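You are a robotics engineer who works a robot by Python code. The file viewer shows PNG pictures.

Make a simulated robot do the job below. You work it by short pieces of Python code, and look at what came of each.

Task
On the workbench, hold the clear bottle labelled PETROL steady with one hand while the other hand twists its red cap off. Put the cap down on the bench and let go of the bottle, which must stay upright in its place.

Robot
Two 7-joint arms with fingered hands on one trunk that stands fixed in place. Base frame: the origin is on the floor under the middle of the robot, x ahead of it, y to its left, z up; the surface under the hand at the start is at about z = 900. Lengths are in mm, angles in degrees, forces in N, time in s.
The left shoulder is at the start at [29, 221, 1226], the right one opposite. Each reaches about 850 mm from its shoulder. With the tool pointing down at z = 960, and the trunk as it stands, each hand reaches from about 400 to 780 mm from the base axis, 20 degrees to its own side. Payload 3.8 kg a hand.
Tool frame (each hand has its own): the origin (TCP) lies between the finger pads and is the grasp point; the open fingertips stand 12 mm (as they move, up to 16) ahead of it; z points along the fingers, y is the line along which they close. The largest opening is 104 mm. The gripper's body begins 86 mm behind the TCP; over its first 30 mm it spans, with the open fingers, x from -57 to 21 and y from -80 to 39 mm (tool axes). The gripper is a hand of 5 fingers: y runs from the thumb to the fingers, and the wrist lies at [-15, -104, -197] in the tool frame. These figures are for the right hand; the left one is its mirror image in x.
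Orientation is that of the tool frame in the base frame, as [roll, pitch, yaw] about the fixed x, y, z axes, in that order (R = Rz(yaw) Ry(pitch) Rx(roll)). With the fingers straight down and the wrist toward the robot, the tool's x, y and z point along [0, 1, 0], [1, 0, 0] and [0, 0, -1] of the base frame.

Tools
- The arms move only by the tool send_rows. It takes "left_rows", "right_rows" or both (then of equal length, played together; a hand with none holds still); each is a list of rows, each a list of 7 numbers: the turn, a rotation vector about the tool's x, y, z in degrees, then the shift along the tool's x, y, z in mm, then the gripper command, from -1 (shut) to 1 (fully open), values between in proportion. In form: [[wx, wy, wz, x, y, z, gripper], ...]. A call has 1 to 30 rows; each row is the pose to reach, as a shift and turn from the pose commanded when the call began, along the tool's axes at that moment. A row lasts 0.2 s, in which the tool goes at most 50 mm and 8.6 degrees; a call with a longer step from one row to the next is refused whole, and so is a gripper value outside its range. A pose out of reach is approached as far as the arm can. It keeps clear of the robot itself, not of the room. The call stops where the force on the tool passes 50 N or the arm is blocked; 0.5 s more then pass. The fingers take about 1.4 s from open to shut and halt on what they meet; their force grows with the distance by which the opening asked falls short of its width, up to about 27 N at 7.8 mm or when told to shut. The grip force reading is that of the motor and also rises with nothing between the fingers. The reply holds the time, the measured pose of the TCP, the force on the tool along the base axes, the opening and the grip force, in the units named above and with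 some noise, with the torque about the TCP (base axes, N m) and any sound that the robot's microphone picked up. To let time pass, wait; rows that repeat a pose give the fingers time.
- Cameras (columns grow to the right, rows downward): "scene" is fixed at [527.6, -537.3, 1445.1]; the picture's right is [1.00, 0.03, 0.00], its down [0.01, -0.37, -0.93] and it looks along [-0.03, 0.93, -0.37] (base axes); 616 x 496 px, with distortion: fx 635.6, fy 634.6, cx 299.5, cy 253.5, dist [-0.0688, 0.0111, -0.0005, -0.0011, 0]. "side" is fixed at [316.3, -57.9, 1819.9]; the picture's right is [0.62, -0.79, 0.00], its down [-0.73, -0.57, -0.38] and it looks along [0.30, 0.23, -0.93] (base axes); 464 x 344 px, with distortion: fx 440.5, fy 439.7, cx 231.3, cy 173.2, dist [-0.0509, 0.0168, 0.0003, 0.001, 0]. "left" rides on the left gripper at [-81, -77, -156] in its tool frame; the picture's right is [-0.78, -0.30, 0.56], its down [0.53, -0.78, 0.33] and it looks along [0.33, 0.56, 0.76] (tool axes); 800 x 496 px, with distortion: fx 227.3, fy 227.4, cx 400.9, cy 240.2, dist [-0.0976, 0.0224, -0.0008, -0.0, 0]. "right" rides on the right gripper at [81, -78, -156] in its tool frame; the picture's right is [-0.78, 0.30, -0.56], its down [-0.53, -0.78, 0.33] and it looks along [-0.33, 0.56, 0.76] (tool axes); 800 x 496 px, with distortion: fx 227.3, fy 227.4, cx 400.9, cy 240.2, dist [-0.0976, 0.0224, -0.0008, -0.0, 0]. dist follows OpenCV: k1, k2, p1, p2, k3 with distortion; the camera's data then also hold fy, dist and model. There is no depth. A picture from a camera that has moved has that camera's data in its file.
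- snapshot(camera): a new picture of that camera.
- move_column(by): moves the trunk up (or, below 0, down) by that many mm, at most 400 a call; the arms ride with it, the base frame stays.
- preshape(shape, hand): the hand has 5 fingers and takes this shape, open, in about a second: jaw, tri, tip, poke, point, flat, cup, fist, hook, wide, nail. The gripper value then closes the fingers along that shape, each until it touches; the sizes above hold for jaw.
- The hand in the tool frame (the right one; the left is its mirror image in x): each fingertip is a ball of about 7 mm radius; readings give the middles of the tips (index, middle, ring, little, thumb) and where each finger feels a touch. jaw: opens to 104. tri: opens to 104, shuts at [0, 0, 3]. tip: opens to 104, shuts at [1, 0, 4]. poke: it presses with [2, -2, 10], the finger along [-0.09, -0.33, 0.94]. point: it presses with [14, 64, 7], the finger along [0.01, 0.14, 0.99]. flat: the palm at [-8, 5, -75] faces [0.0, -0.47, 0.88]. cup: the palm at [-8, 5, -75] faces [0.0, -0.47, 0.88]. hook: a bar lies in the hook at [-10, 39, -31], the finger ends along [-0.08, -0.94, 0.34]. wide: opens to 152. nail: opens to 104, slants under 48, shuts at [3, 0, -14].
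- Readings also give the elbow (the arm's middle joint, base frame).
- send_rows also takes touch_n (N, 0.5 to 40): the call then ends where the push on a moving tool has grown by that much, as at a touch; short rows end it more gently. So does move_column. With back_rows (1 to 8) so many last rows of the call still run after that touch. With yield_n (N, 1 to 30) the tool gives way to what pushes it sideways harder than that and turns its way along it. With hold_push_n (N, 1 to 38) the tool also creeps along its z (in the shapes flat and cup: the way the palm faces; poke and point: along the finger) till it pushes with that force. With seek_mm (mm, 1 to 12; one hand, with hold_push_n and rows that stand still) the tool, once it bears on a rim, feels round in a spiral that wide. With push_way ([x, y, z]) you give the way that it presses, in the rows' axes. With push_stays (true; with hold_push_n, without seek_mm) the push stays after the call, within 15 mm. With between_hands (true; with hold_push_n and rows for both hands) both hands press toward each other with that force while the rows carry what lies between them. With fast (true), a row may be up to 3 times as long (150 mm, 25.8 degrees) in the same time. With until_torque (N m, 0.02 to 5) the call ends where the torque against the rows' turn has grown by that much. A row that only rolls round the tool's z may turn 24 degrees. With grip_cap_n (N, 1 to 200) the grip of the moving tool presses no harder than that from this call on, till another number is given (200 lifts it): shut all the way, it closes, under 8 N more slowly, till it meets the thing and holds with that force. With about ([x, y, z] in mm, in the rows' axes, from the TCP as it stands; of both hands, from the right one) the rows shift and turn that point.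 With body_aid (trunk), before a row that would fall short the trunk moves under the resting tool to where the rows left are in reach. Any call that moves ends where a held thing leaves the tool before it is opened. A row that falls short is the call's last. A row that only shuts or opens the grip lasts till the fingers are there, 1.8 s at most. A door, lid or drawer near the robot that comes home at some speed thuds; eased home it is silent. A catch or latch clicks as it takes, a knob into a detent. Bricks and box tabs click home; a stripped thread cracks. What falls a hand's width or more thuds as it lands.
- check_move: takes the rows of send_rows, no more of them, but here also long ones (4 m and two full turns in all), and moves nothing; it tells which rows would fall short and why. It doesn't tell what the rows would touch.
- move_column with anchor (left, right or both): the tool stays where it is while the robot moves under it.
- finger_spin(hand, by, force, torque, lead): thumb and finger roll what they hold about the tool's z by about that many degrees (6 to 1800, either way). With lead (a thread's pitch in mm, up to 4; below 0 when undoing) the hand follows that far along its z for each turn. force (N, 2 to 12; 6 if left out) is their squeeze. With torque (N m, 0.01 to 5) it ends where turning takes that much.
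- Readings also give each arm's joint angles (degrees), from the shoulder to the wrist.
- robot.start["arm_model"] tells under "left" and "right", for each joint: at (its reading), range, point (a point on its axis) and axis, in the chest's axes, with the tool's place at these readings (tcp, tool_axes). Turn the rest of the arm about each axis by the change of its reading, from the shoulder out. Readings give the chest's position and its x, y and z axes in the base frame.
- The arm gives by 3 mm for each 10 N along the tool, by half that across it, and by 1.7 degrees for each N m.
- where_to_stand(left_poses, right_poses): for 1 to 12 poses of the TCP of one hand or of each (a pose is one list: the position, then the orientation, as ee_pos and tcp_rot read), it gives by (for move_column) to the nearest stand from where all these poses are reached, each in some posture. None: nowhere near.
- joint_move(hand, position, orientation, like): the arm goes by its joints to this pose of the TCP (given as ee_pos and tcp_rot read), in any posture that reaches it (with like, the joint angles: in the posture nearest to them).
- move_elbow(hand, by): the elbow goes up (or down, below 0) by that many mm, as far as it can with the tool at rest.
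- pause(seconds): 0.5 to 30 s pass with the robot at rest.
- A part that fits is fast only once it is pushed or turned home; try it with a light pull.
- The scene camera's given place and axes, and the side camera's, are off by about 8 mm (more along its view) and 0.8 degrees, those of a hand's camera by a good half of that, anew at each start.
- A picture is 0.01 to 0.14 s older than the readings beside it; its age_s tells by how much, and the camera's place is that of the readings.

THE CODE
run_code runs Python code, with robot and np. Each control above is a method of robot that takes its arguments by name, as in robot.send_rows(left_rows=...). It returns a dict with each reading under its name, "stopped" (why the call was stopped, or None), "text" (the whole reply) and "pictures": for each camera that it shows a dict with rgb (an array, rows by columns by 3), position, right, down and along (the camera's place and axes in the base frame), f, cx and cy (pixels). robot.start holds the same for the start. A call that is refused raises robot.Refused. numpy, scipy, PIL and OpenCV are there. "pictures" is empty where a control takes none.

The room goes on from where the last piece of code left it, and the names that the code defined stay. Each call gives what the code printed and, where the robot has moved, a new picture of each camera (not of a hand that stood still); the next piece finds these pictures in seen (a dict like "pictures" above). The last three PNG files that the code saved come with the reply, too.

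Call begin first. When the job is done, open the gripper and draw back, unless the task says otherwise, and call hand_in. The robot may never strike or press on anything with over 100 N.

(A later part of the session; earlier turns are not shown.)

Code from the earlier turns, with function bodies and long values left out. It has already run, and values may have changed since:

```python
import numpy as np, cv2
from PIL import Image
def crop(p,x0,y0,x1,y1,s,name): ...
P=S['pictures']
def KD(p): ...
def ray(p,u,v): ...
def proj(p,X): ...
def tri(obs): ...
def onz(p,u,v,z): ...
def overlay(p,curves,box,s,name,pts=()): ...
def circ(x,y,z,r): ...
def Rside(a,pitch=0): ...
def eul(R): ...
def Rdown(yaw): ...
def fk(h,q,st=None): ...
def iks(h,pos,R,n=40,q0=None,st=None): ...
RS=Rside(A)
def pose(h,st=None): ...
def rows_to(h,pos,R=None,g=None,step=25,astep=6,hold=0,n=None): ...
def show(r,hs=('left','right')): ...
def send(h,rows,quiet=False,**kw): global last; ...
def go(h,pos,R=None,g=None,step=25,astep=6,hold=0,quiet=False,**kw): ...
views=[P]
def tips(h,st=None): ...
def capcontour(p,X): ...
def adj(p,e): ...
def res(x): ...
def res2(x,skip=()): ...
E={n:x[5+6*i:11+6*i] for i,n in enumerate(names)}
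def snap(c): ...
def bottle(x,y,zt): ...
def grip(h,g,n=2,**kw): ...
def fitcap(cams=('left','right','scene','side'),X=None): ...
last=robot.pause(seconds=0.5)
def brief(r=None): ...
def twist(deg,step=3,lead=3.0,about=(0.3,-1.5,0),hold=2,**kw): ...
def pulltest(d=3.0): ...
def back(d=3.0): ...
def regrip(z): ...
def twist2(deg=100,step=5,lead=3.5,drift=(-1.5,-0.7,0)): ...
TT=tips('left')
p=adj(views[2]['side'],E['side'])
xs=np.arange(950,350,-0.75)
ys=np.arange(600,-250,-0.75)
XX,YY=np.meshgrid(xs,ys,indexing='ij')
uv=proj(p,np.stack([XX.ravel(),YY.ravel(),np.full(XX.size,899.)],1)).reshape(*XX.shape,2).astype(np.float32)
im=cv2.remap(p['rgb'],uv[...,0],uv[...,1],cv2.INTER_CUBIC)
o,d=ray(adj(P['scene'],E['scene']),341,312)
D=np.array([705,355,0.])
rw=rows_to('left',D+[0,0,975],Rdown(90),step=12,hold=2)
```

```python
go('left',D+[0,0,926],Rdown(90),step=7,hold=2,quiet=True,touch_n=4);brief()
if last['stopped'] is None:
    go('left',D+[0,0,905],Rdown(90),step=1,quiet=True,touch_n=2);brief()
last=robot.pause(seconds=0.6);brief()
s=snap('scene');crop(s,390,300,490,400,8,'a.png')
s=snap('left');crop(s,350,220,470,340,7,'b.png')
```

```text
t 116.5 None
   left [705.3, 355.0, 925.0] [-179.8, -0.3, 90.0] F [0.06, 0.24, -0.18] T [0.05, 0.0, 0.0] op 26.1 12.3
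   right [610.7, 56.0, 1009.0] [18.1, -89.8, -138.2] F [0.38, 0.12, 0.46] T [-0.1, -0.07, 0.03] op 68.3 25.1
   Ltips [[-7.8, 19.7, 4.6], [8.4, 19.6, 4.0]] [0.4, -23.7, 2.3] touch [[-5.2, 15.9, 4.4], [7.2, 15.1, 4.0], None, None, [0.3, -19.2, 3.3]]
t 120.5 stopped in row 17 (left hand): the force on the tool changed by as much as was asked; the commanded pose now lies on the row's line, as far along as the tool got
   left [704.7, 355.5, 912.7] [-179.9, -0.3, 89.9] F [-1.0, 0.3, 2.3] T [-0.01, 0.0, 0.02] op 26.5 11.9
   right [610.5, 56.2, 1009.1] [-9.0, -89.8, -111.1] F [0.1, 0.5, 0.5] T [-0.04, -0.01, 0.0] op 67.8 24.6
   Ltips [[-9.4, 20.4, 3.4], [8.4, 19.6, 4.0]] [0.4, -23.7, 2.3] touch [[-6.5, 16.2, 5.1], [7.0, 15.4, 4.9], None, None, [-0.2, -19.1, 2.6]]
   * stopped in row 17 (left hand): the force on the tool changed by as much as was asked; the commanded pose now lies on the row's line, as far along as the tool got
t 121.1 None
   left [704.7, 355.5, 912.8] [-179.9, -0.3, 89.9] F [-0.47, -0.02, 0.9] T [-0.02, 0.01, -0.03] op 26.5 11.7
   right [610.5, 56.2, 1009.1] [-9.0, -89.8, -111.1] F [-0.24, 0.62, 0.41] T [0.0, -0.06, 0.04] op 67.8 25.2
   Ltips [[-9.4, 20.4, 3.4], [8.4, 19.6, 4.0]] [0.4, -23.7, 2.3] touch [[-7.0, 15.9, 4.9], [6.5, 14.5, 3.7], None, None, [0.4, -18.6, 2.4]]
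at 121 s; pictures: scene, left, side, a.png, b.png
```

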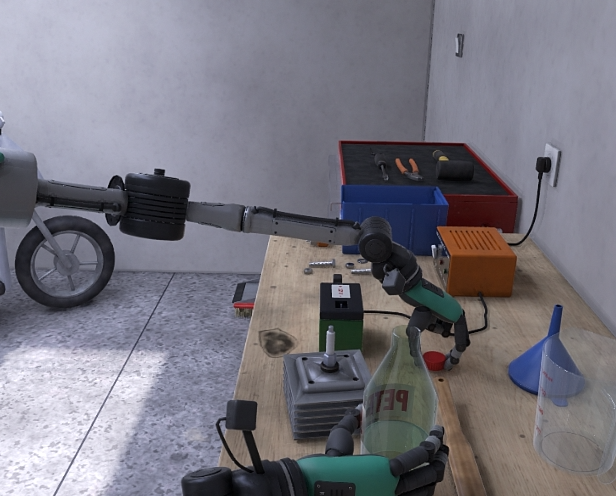

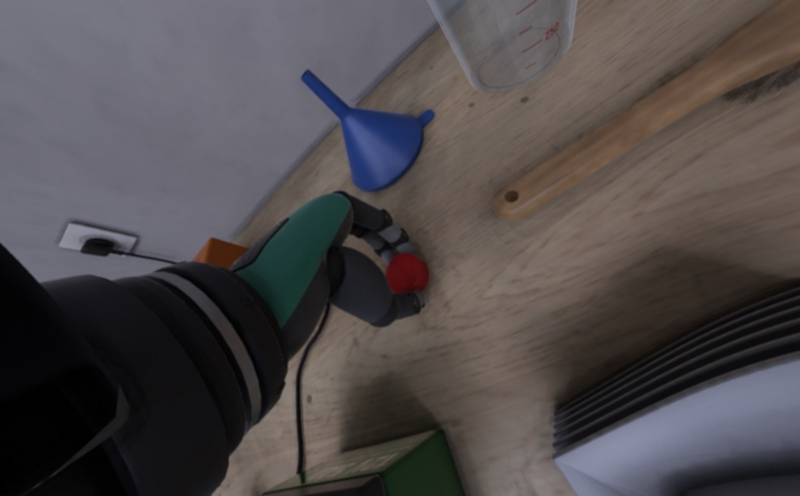

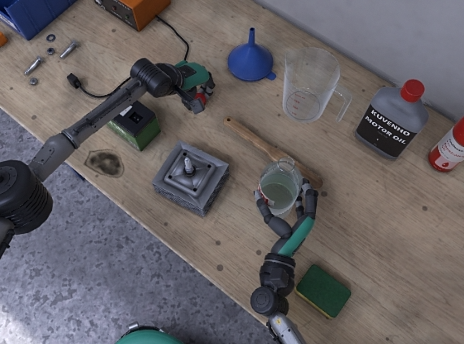

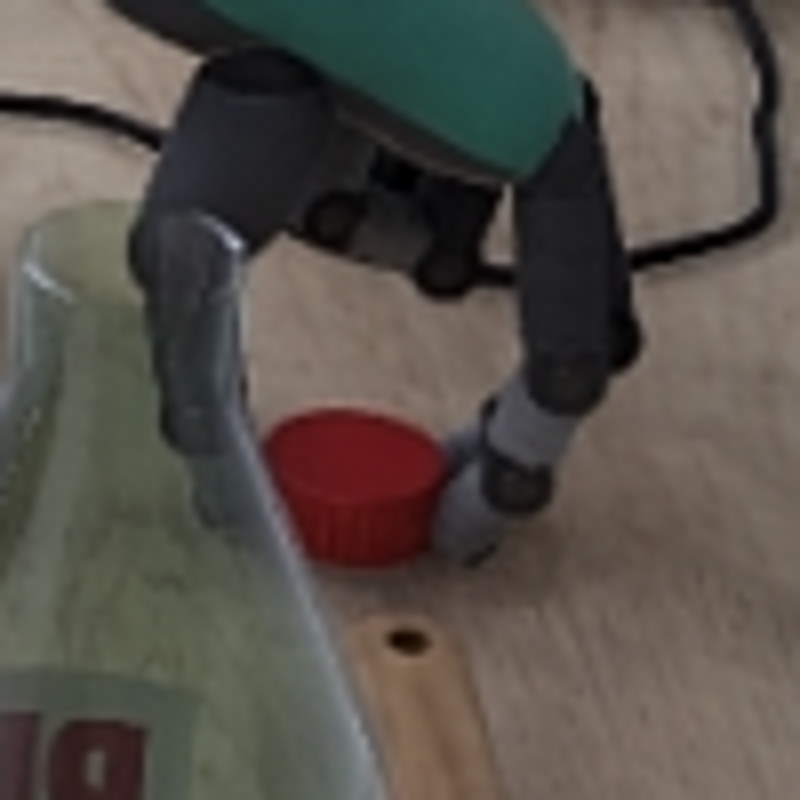

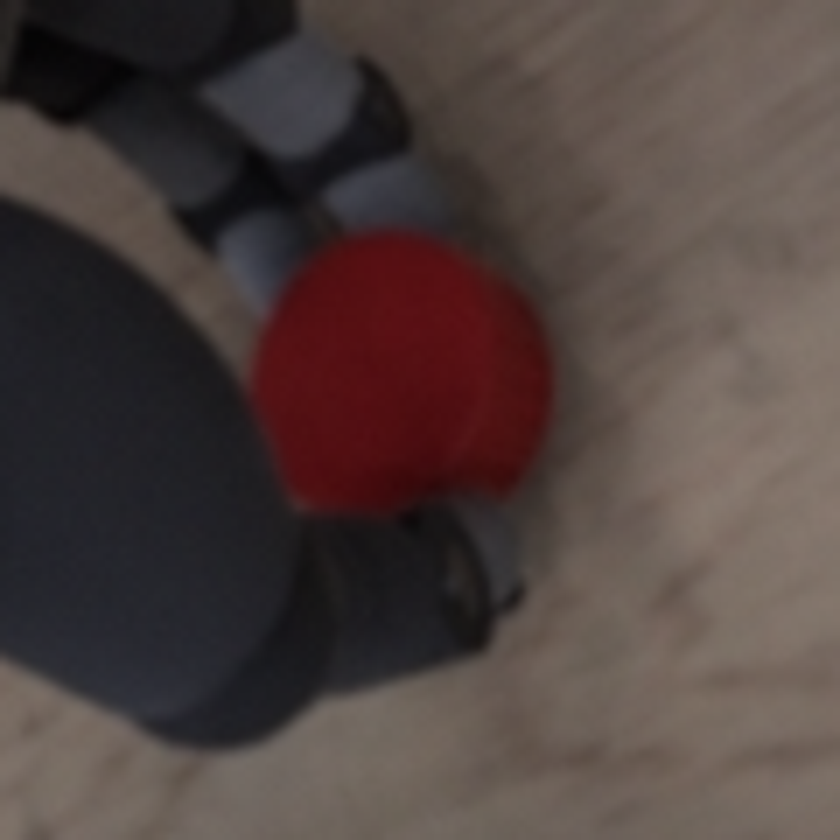

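```python
send('left',[[0,0,0,0,0,0,g] for g in(-0.4,-0.25,-0.1,0.05,0.15,0.15)],quiet=True);brief()
send('left',[[0,0,0,0,0,-6*k,0.15] for k in range(1,8)],quiet=True);brief()
go('left',[690,355,1120],Rdown(90),step=18,quiet=True)
go('left',[560,330,1250],Rdown(90),g=1,step=18,hold=2,quiet=True);brief()
s=snap('scene');crop(s,390,300,490,400,8,'a.png')
```

```text
t 123.7 None
   left [703.4, 355.1, 911.6] [-179.9, -0.3, 89.9] F [-0.21, 0.08, 0.96] T [0.02, -0.01, 0.04] op 59.6 0.1
   right [610.6, 56.1, 1009.1] [-9.0, -89.8, -111.1] F [0.23, 0.76, 0.46] T [-0.04, -0.03, 0.01] op 67.8 24.8
   Ltips [[-9.3, 36.6, 3.9], [9.2, 37.4, 3.1]] [0.7, -37.9, 3.0] touch [None, [11.5, 35.7, 12.0], None, None, None]
t 125.5 None
   left [703.6, 355.0, 953.7] [-179.8, 0.0, 90.1] F [0.3, -0.1, 0.4] T [-0.02, 0.01, 0.01] op 59.9 0.0
   right [610.6, 56.2, 1009.0] [-9.0, -89.8, -111.1] F [0.6, 0.9, 0.7] T [0.01, -0.07, 0.01] op 67.7 25.5
   Ltips [[-9.3, 36.6, 3.9], [9.2, 37.4, 3.1]] [0.7, -37.9, 3.0] touch None
t 130.8 None
   left [558.1, 332.1, 1251.7] [179.8, 0.0, 89.9] F [-0.55, 0.48, -0.3] T [0.01, 0.03, -0.01] op 95.6 0.0
   right [611.0, 55.5, 1007.4] [-41.8, -89.8, -78.4] F [-0.86, 0.94, -0.18] T [-0.05, 0.03, -0.01] op 67.7 25.1
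   Ltips [[-8.4, 58.4, 3.0], [7.4, 59.1, 5.1]] [-0.1, -60.4, 1.1] touch None
at 131 s; pictures: scene, left, side, a.png
```

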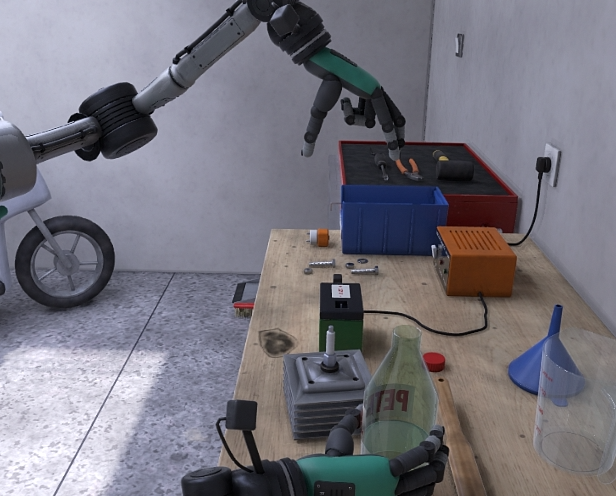

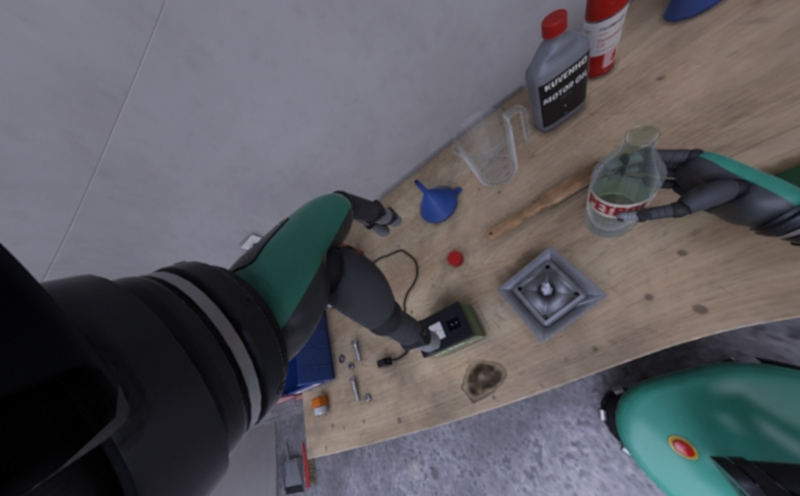

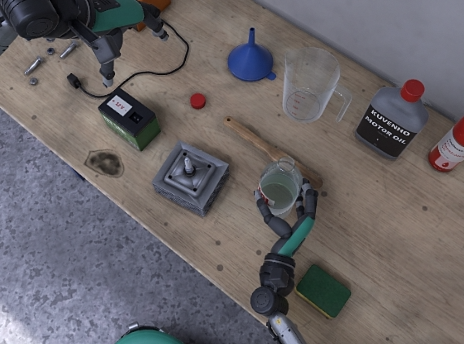

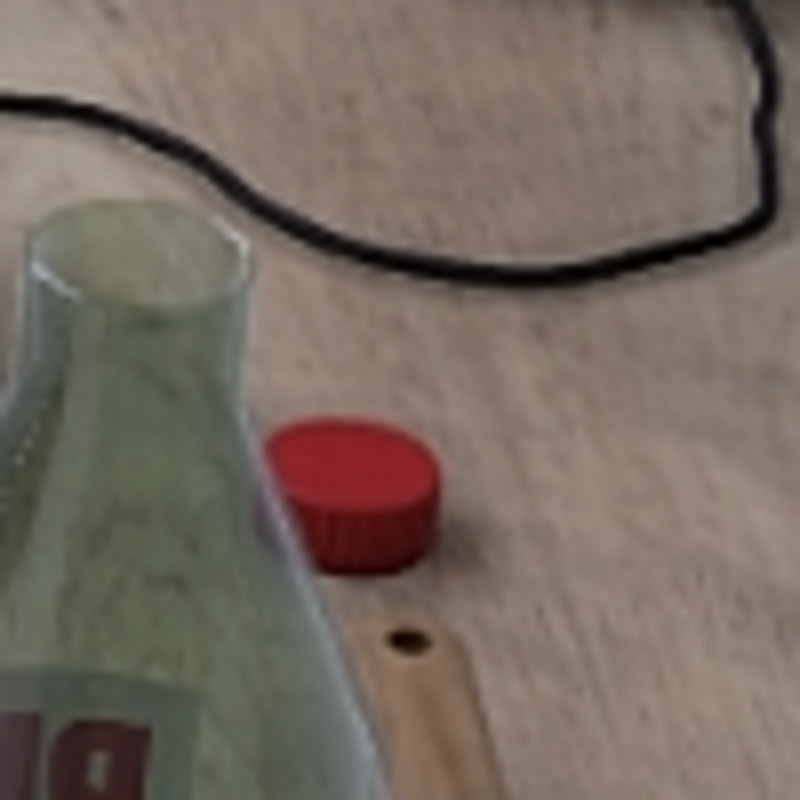

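```python
grip('right',-1,3,grip_cap_n=12,quiet=True)
grip('right',-1,3,grip_cap_n=4,quiet=True);brief()
send('right',[[0,0,0,0,0,0,g] for g in(0.42,0.5,0.58,0.66,0.75,0.85,1,1,1)])
overlay(snap('side'),bottle(610,54,1125.5),(230,140,350,260),8,'a.png',tips('right'))
```

```text
t 135.4 None
   left [558.3, 332.0, 1251.8] [179.9, 0.0, 89.9] F [0.02, -0.35, 0.08] T [-0.04, 0.01, 0.02] op 95.6 0.2
   right [611.0, 55.4, 1007.3] [-41.8, -89.8, -78.4] F [-0.6, 0.82, -0.2] T [-0.05, 0.04, 0.03] op 73.6 3.8
   Ltips [[-8.4, 58.4, 3.0], [7.4, 59.1, 5.1]] [-0.1, -60.4, 1.1] touch None
t 138.8 stopped None
   right_ee_pos: [611.1, 55.1, 1007.4]
   right_tcp_rot: [-41.8, -89.8, -78.4]
   right_wrist_force: [0.6, -0.1, 0.6]
   right_mean force: [0.06, 0.08, -0.07]
   right_ft_torque: [0.0, -0.02, 0.02]
   right_opening: 102.1
   right_grasp_force: 0.0
   right_shape: jaw
   right_fingertips: [[6.1, 58.0, 3.0], [-11.2, 59.3, 4.0], [-28.6, 58.6, -0.6], [-42.8, 56.8, -19.3], [0.1, -60.1, 1.8]]
   right_joint angles: [71.4, 27.3, -101.6, 88.6, -41.1, -48.4, -150.5]
   right_elbow: [276.0, -328.3, 1121.4]
   right joints allow a turn about the tool's z of: [70.0, -110.0]
at 139 s; pictures: scene, right, side, a.png
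```

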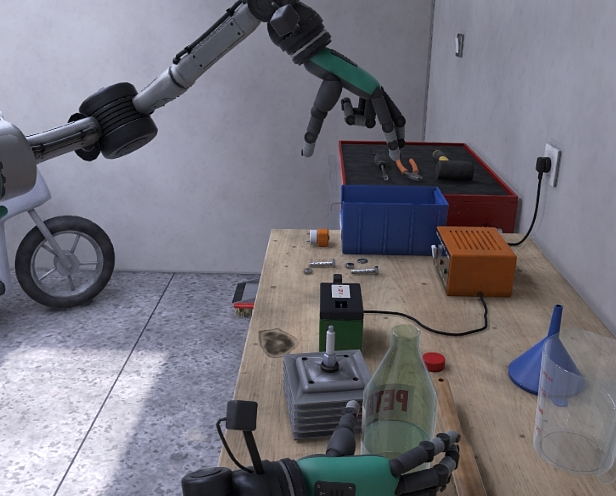

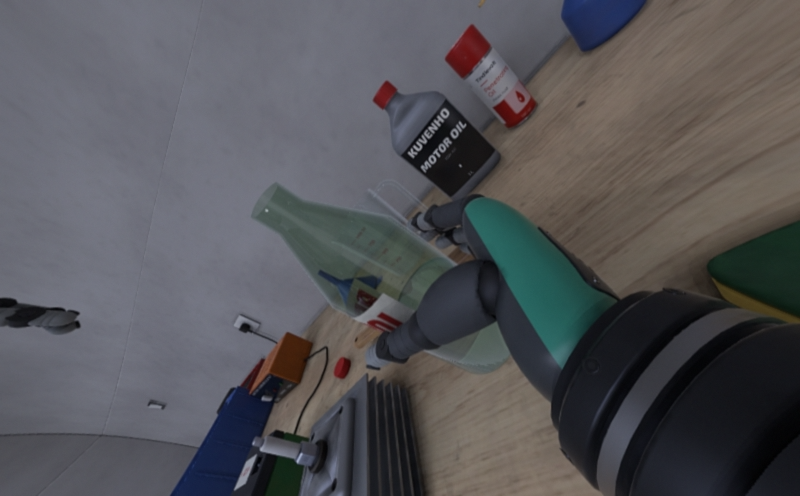

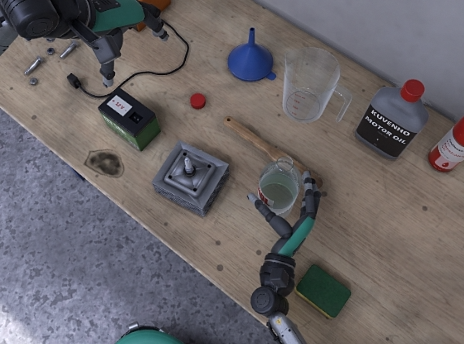

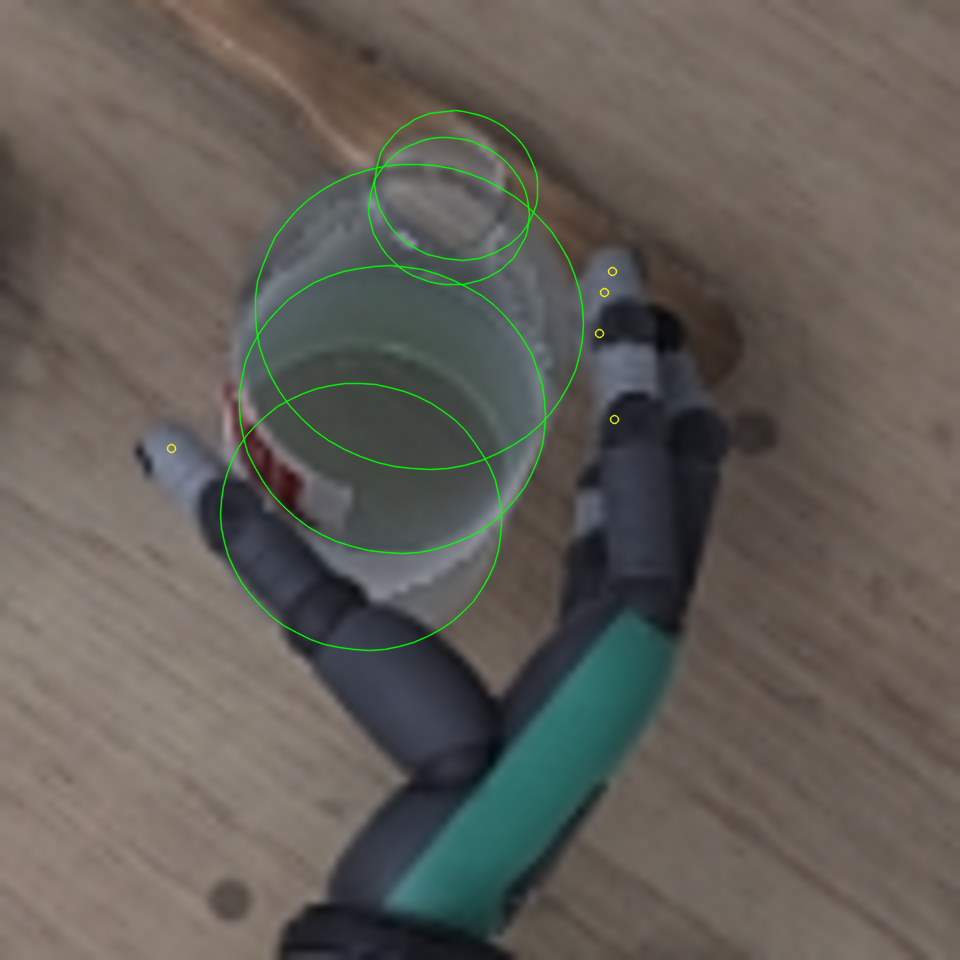

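```python
send('right',[[0,0,0,0,-2*min(k,2)/2,-7*k,1] for k in range(1,18)],quiet=True);brief()
rw=rows_to('right',[530,-170,1170],RS,step=16,hold=2)
print(robot.check_move(right_rows=rw)['text'])
send('right',rw,quiet=True)
last=robot.pause(seconds=2);brief()
a=views[1]['side']['rgb'];b=robot.snapshot(camera='side')['pictures']['side']['rgb']
Image.fromarray(np.hstack([a,b])).resize((1856,688),Image.BICUBIC).save('a.png')
a=views[2]['scene']['rgb'];b=robot.snapshot(camera='scene')['pictures']['scene']['rgb']
Image.fromarray(np.hstack([a[200:,230:],b[200:,230:]])).resize((1544,592),Image.BICUBIC).save('b.png')
```

```text
t 144.8 None
   left [558.0, 331.7, 1251.8] [179.9, -0.1, 89.9] F [0.0, -0.2, 0.7] T [0.01, -0.01, 0.0] op 95.6 0.1
   right [548.2, -47.2, 1008.4] [-41.8, -89.8, -78.4] F [-0.7, -0.2, -0.6] T [-0.02, -0.02, -0.02] op 102.1 0.0
   Ltips [[-8.4, 58.4, 3.0], [7.4, 59.1, 5.1]] [-0.1, -60.4, 1.1] touch None
every row is in reach
right fingertips at the last pose, as now bent (base frame): [[582.0, -195.0, 1176.0], [583.0, -195.0, 1159.0], [581.0, -198.0, 1142.0], [570.0, -214.0, 1127.0], [479.0, -137.0, 1169.0]]
t 150.4 None
   left [558.3, 331.8, 1251.9] [179.9, -0.1, 89.9] F [0.07, -0.05, 0.04] T [0.0, -0.01, 0.0] op 95.6 0.0
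   right [530.2, -169.1, 1169.2] [-41.8, -89.8, -78.4] F [-0.11, 0.0, -0.17] T [0.0, 0.03, 0.0] op 102.1 0.0
   Ltips [[-8.4, 58.4, 3.0], [7.4, 59.1, 5.1]] [-0.1, -60.4, 1.1] touch None
at 152 s; pictures: scene, right, side, a.png, b.png
```

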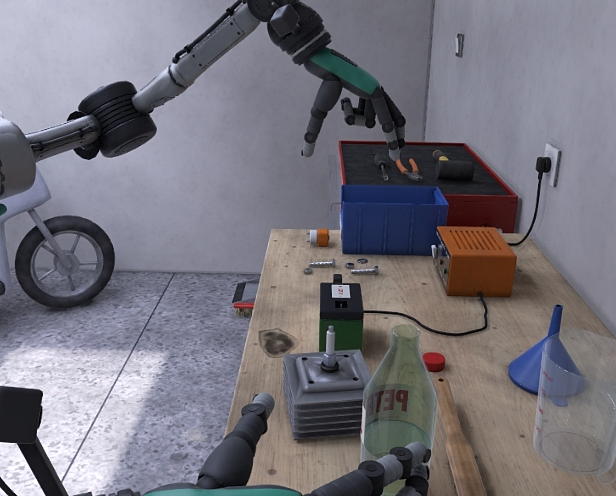

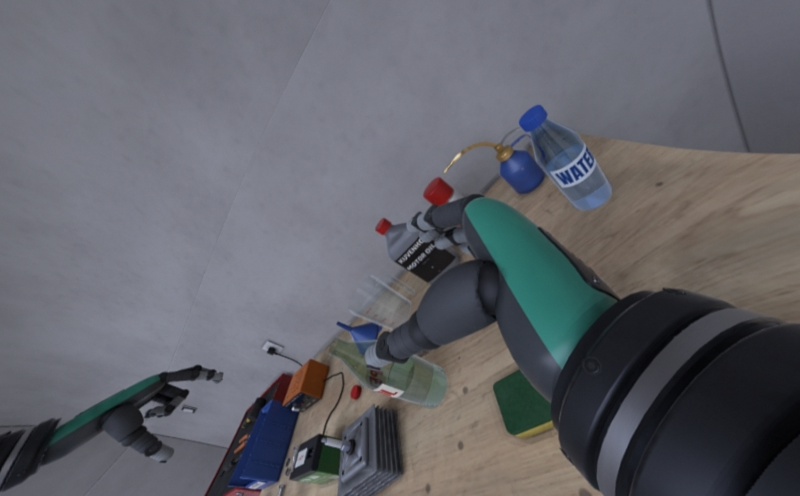

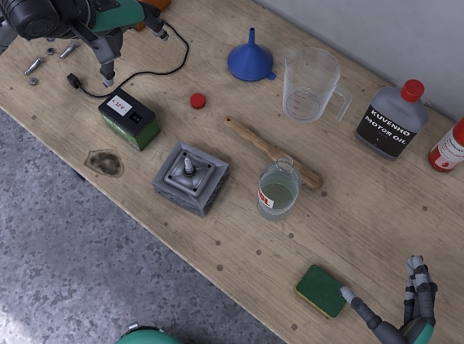

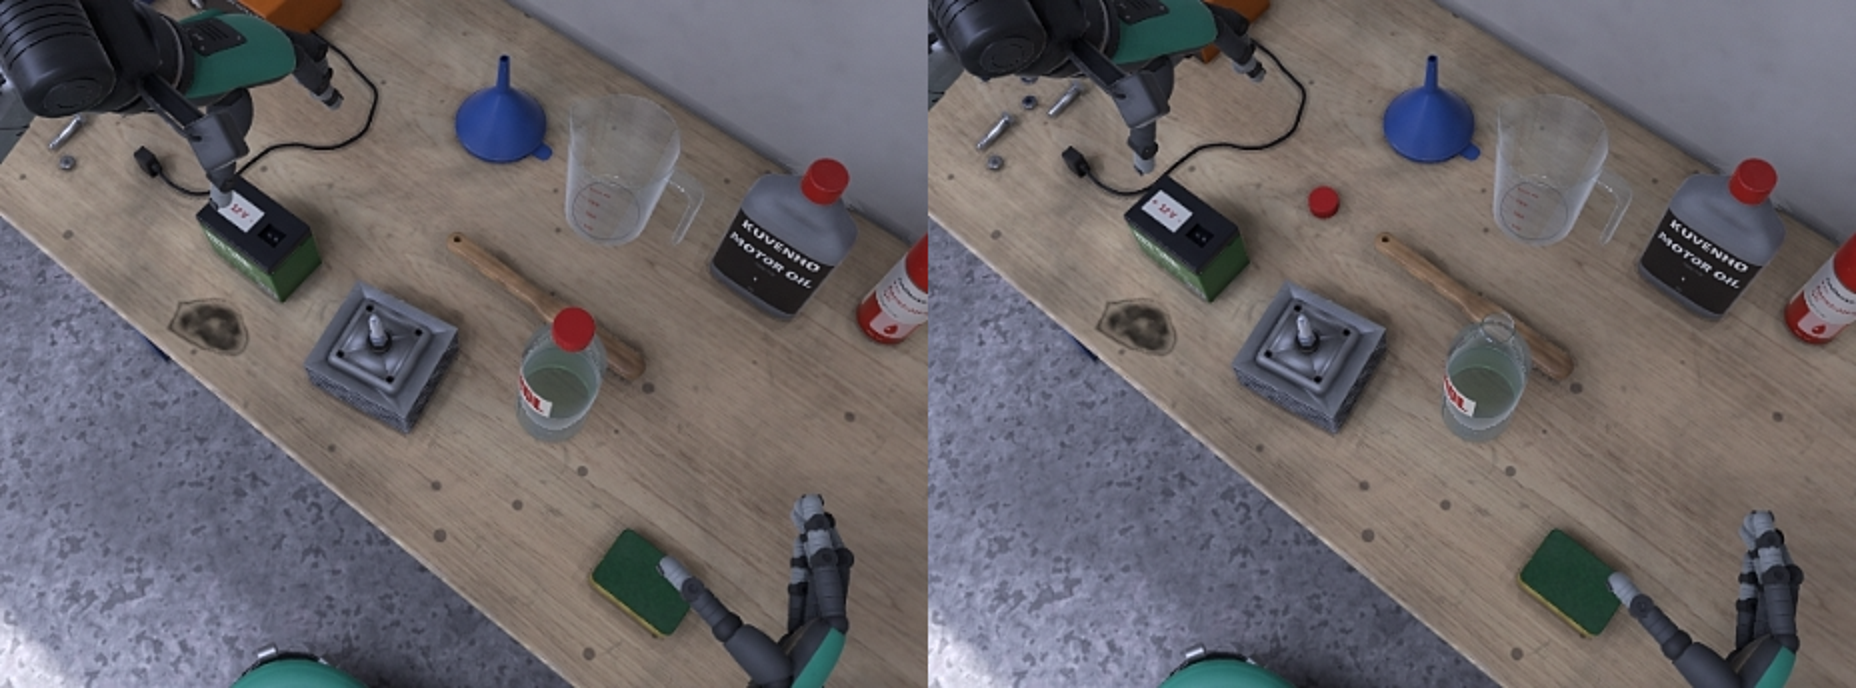

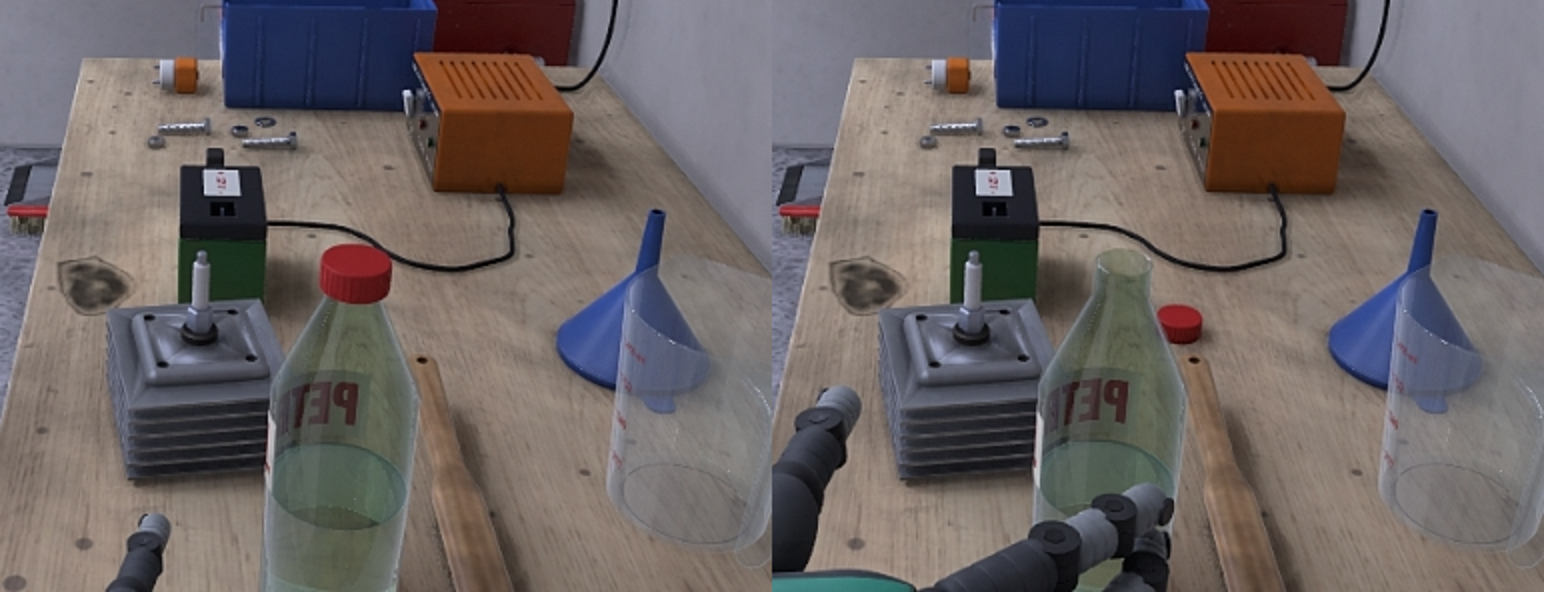

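Request:
hand_in()

```text
Handed in.
```

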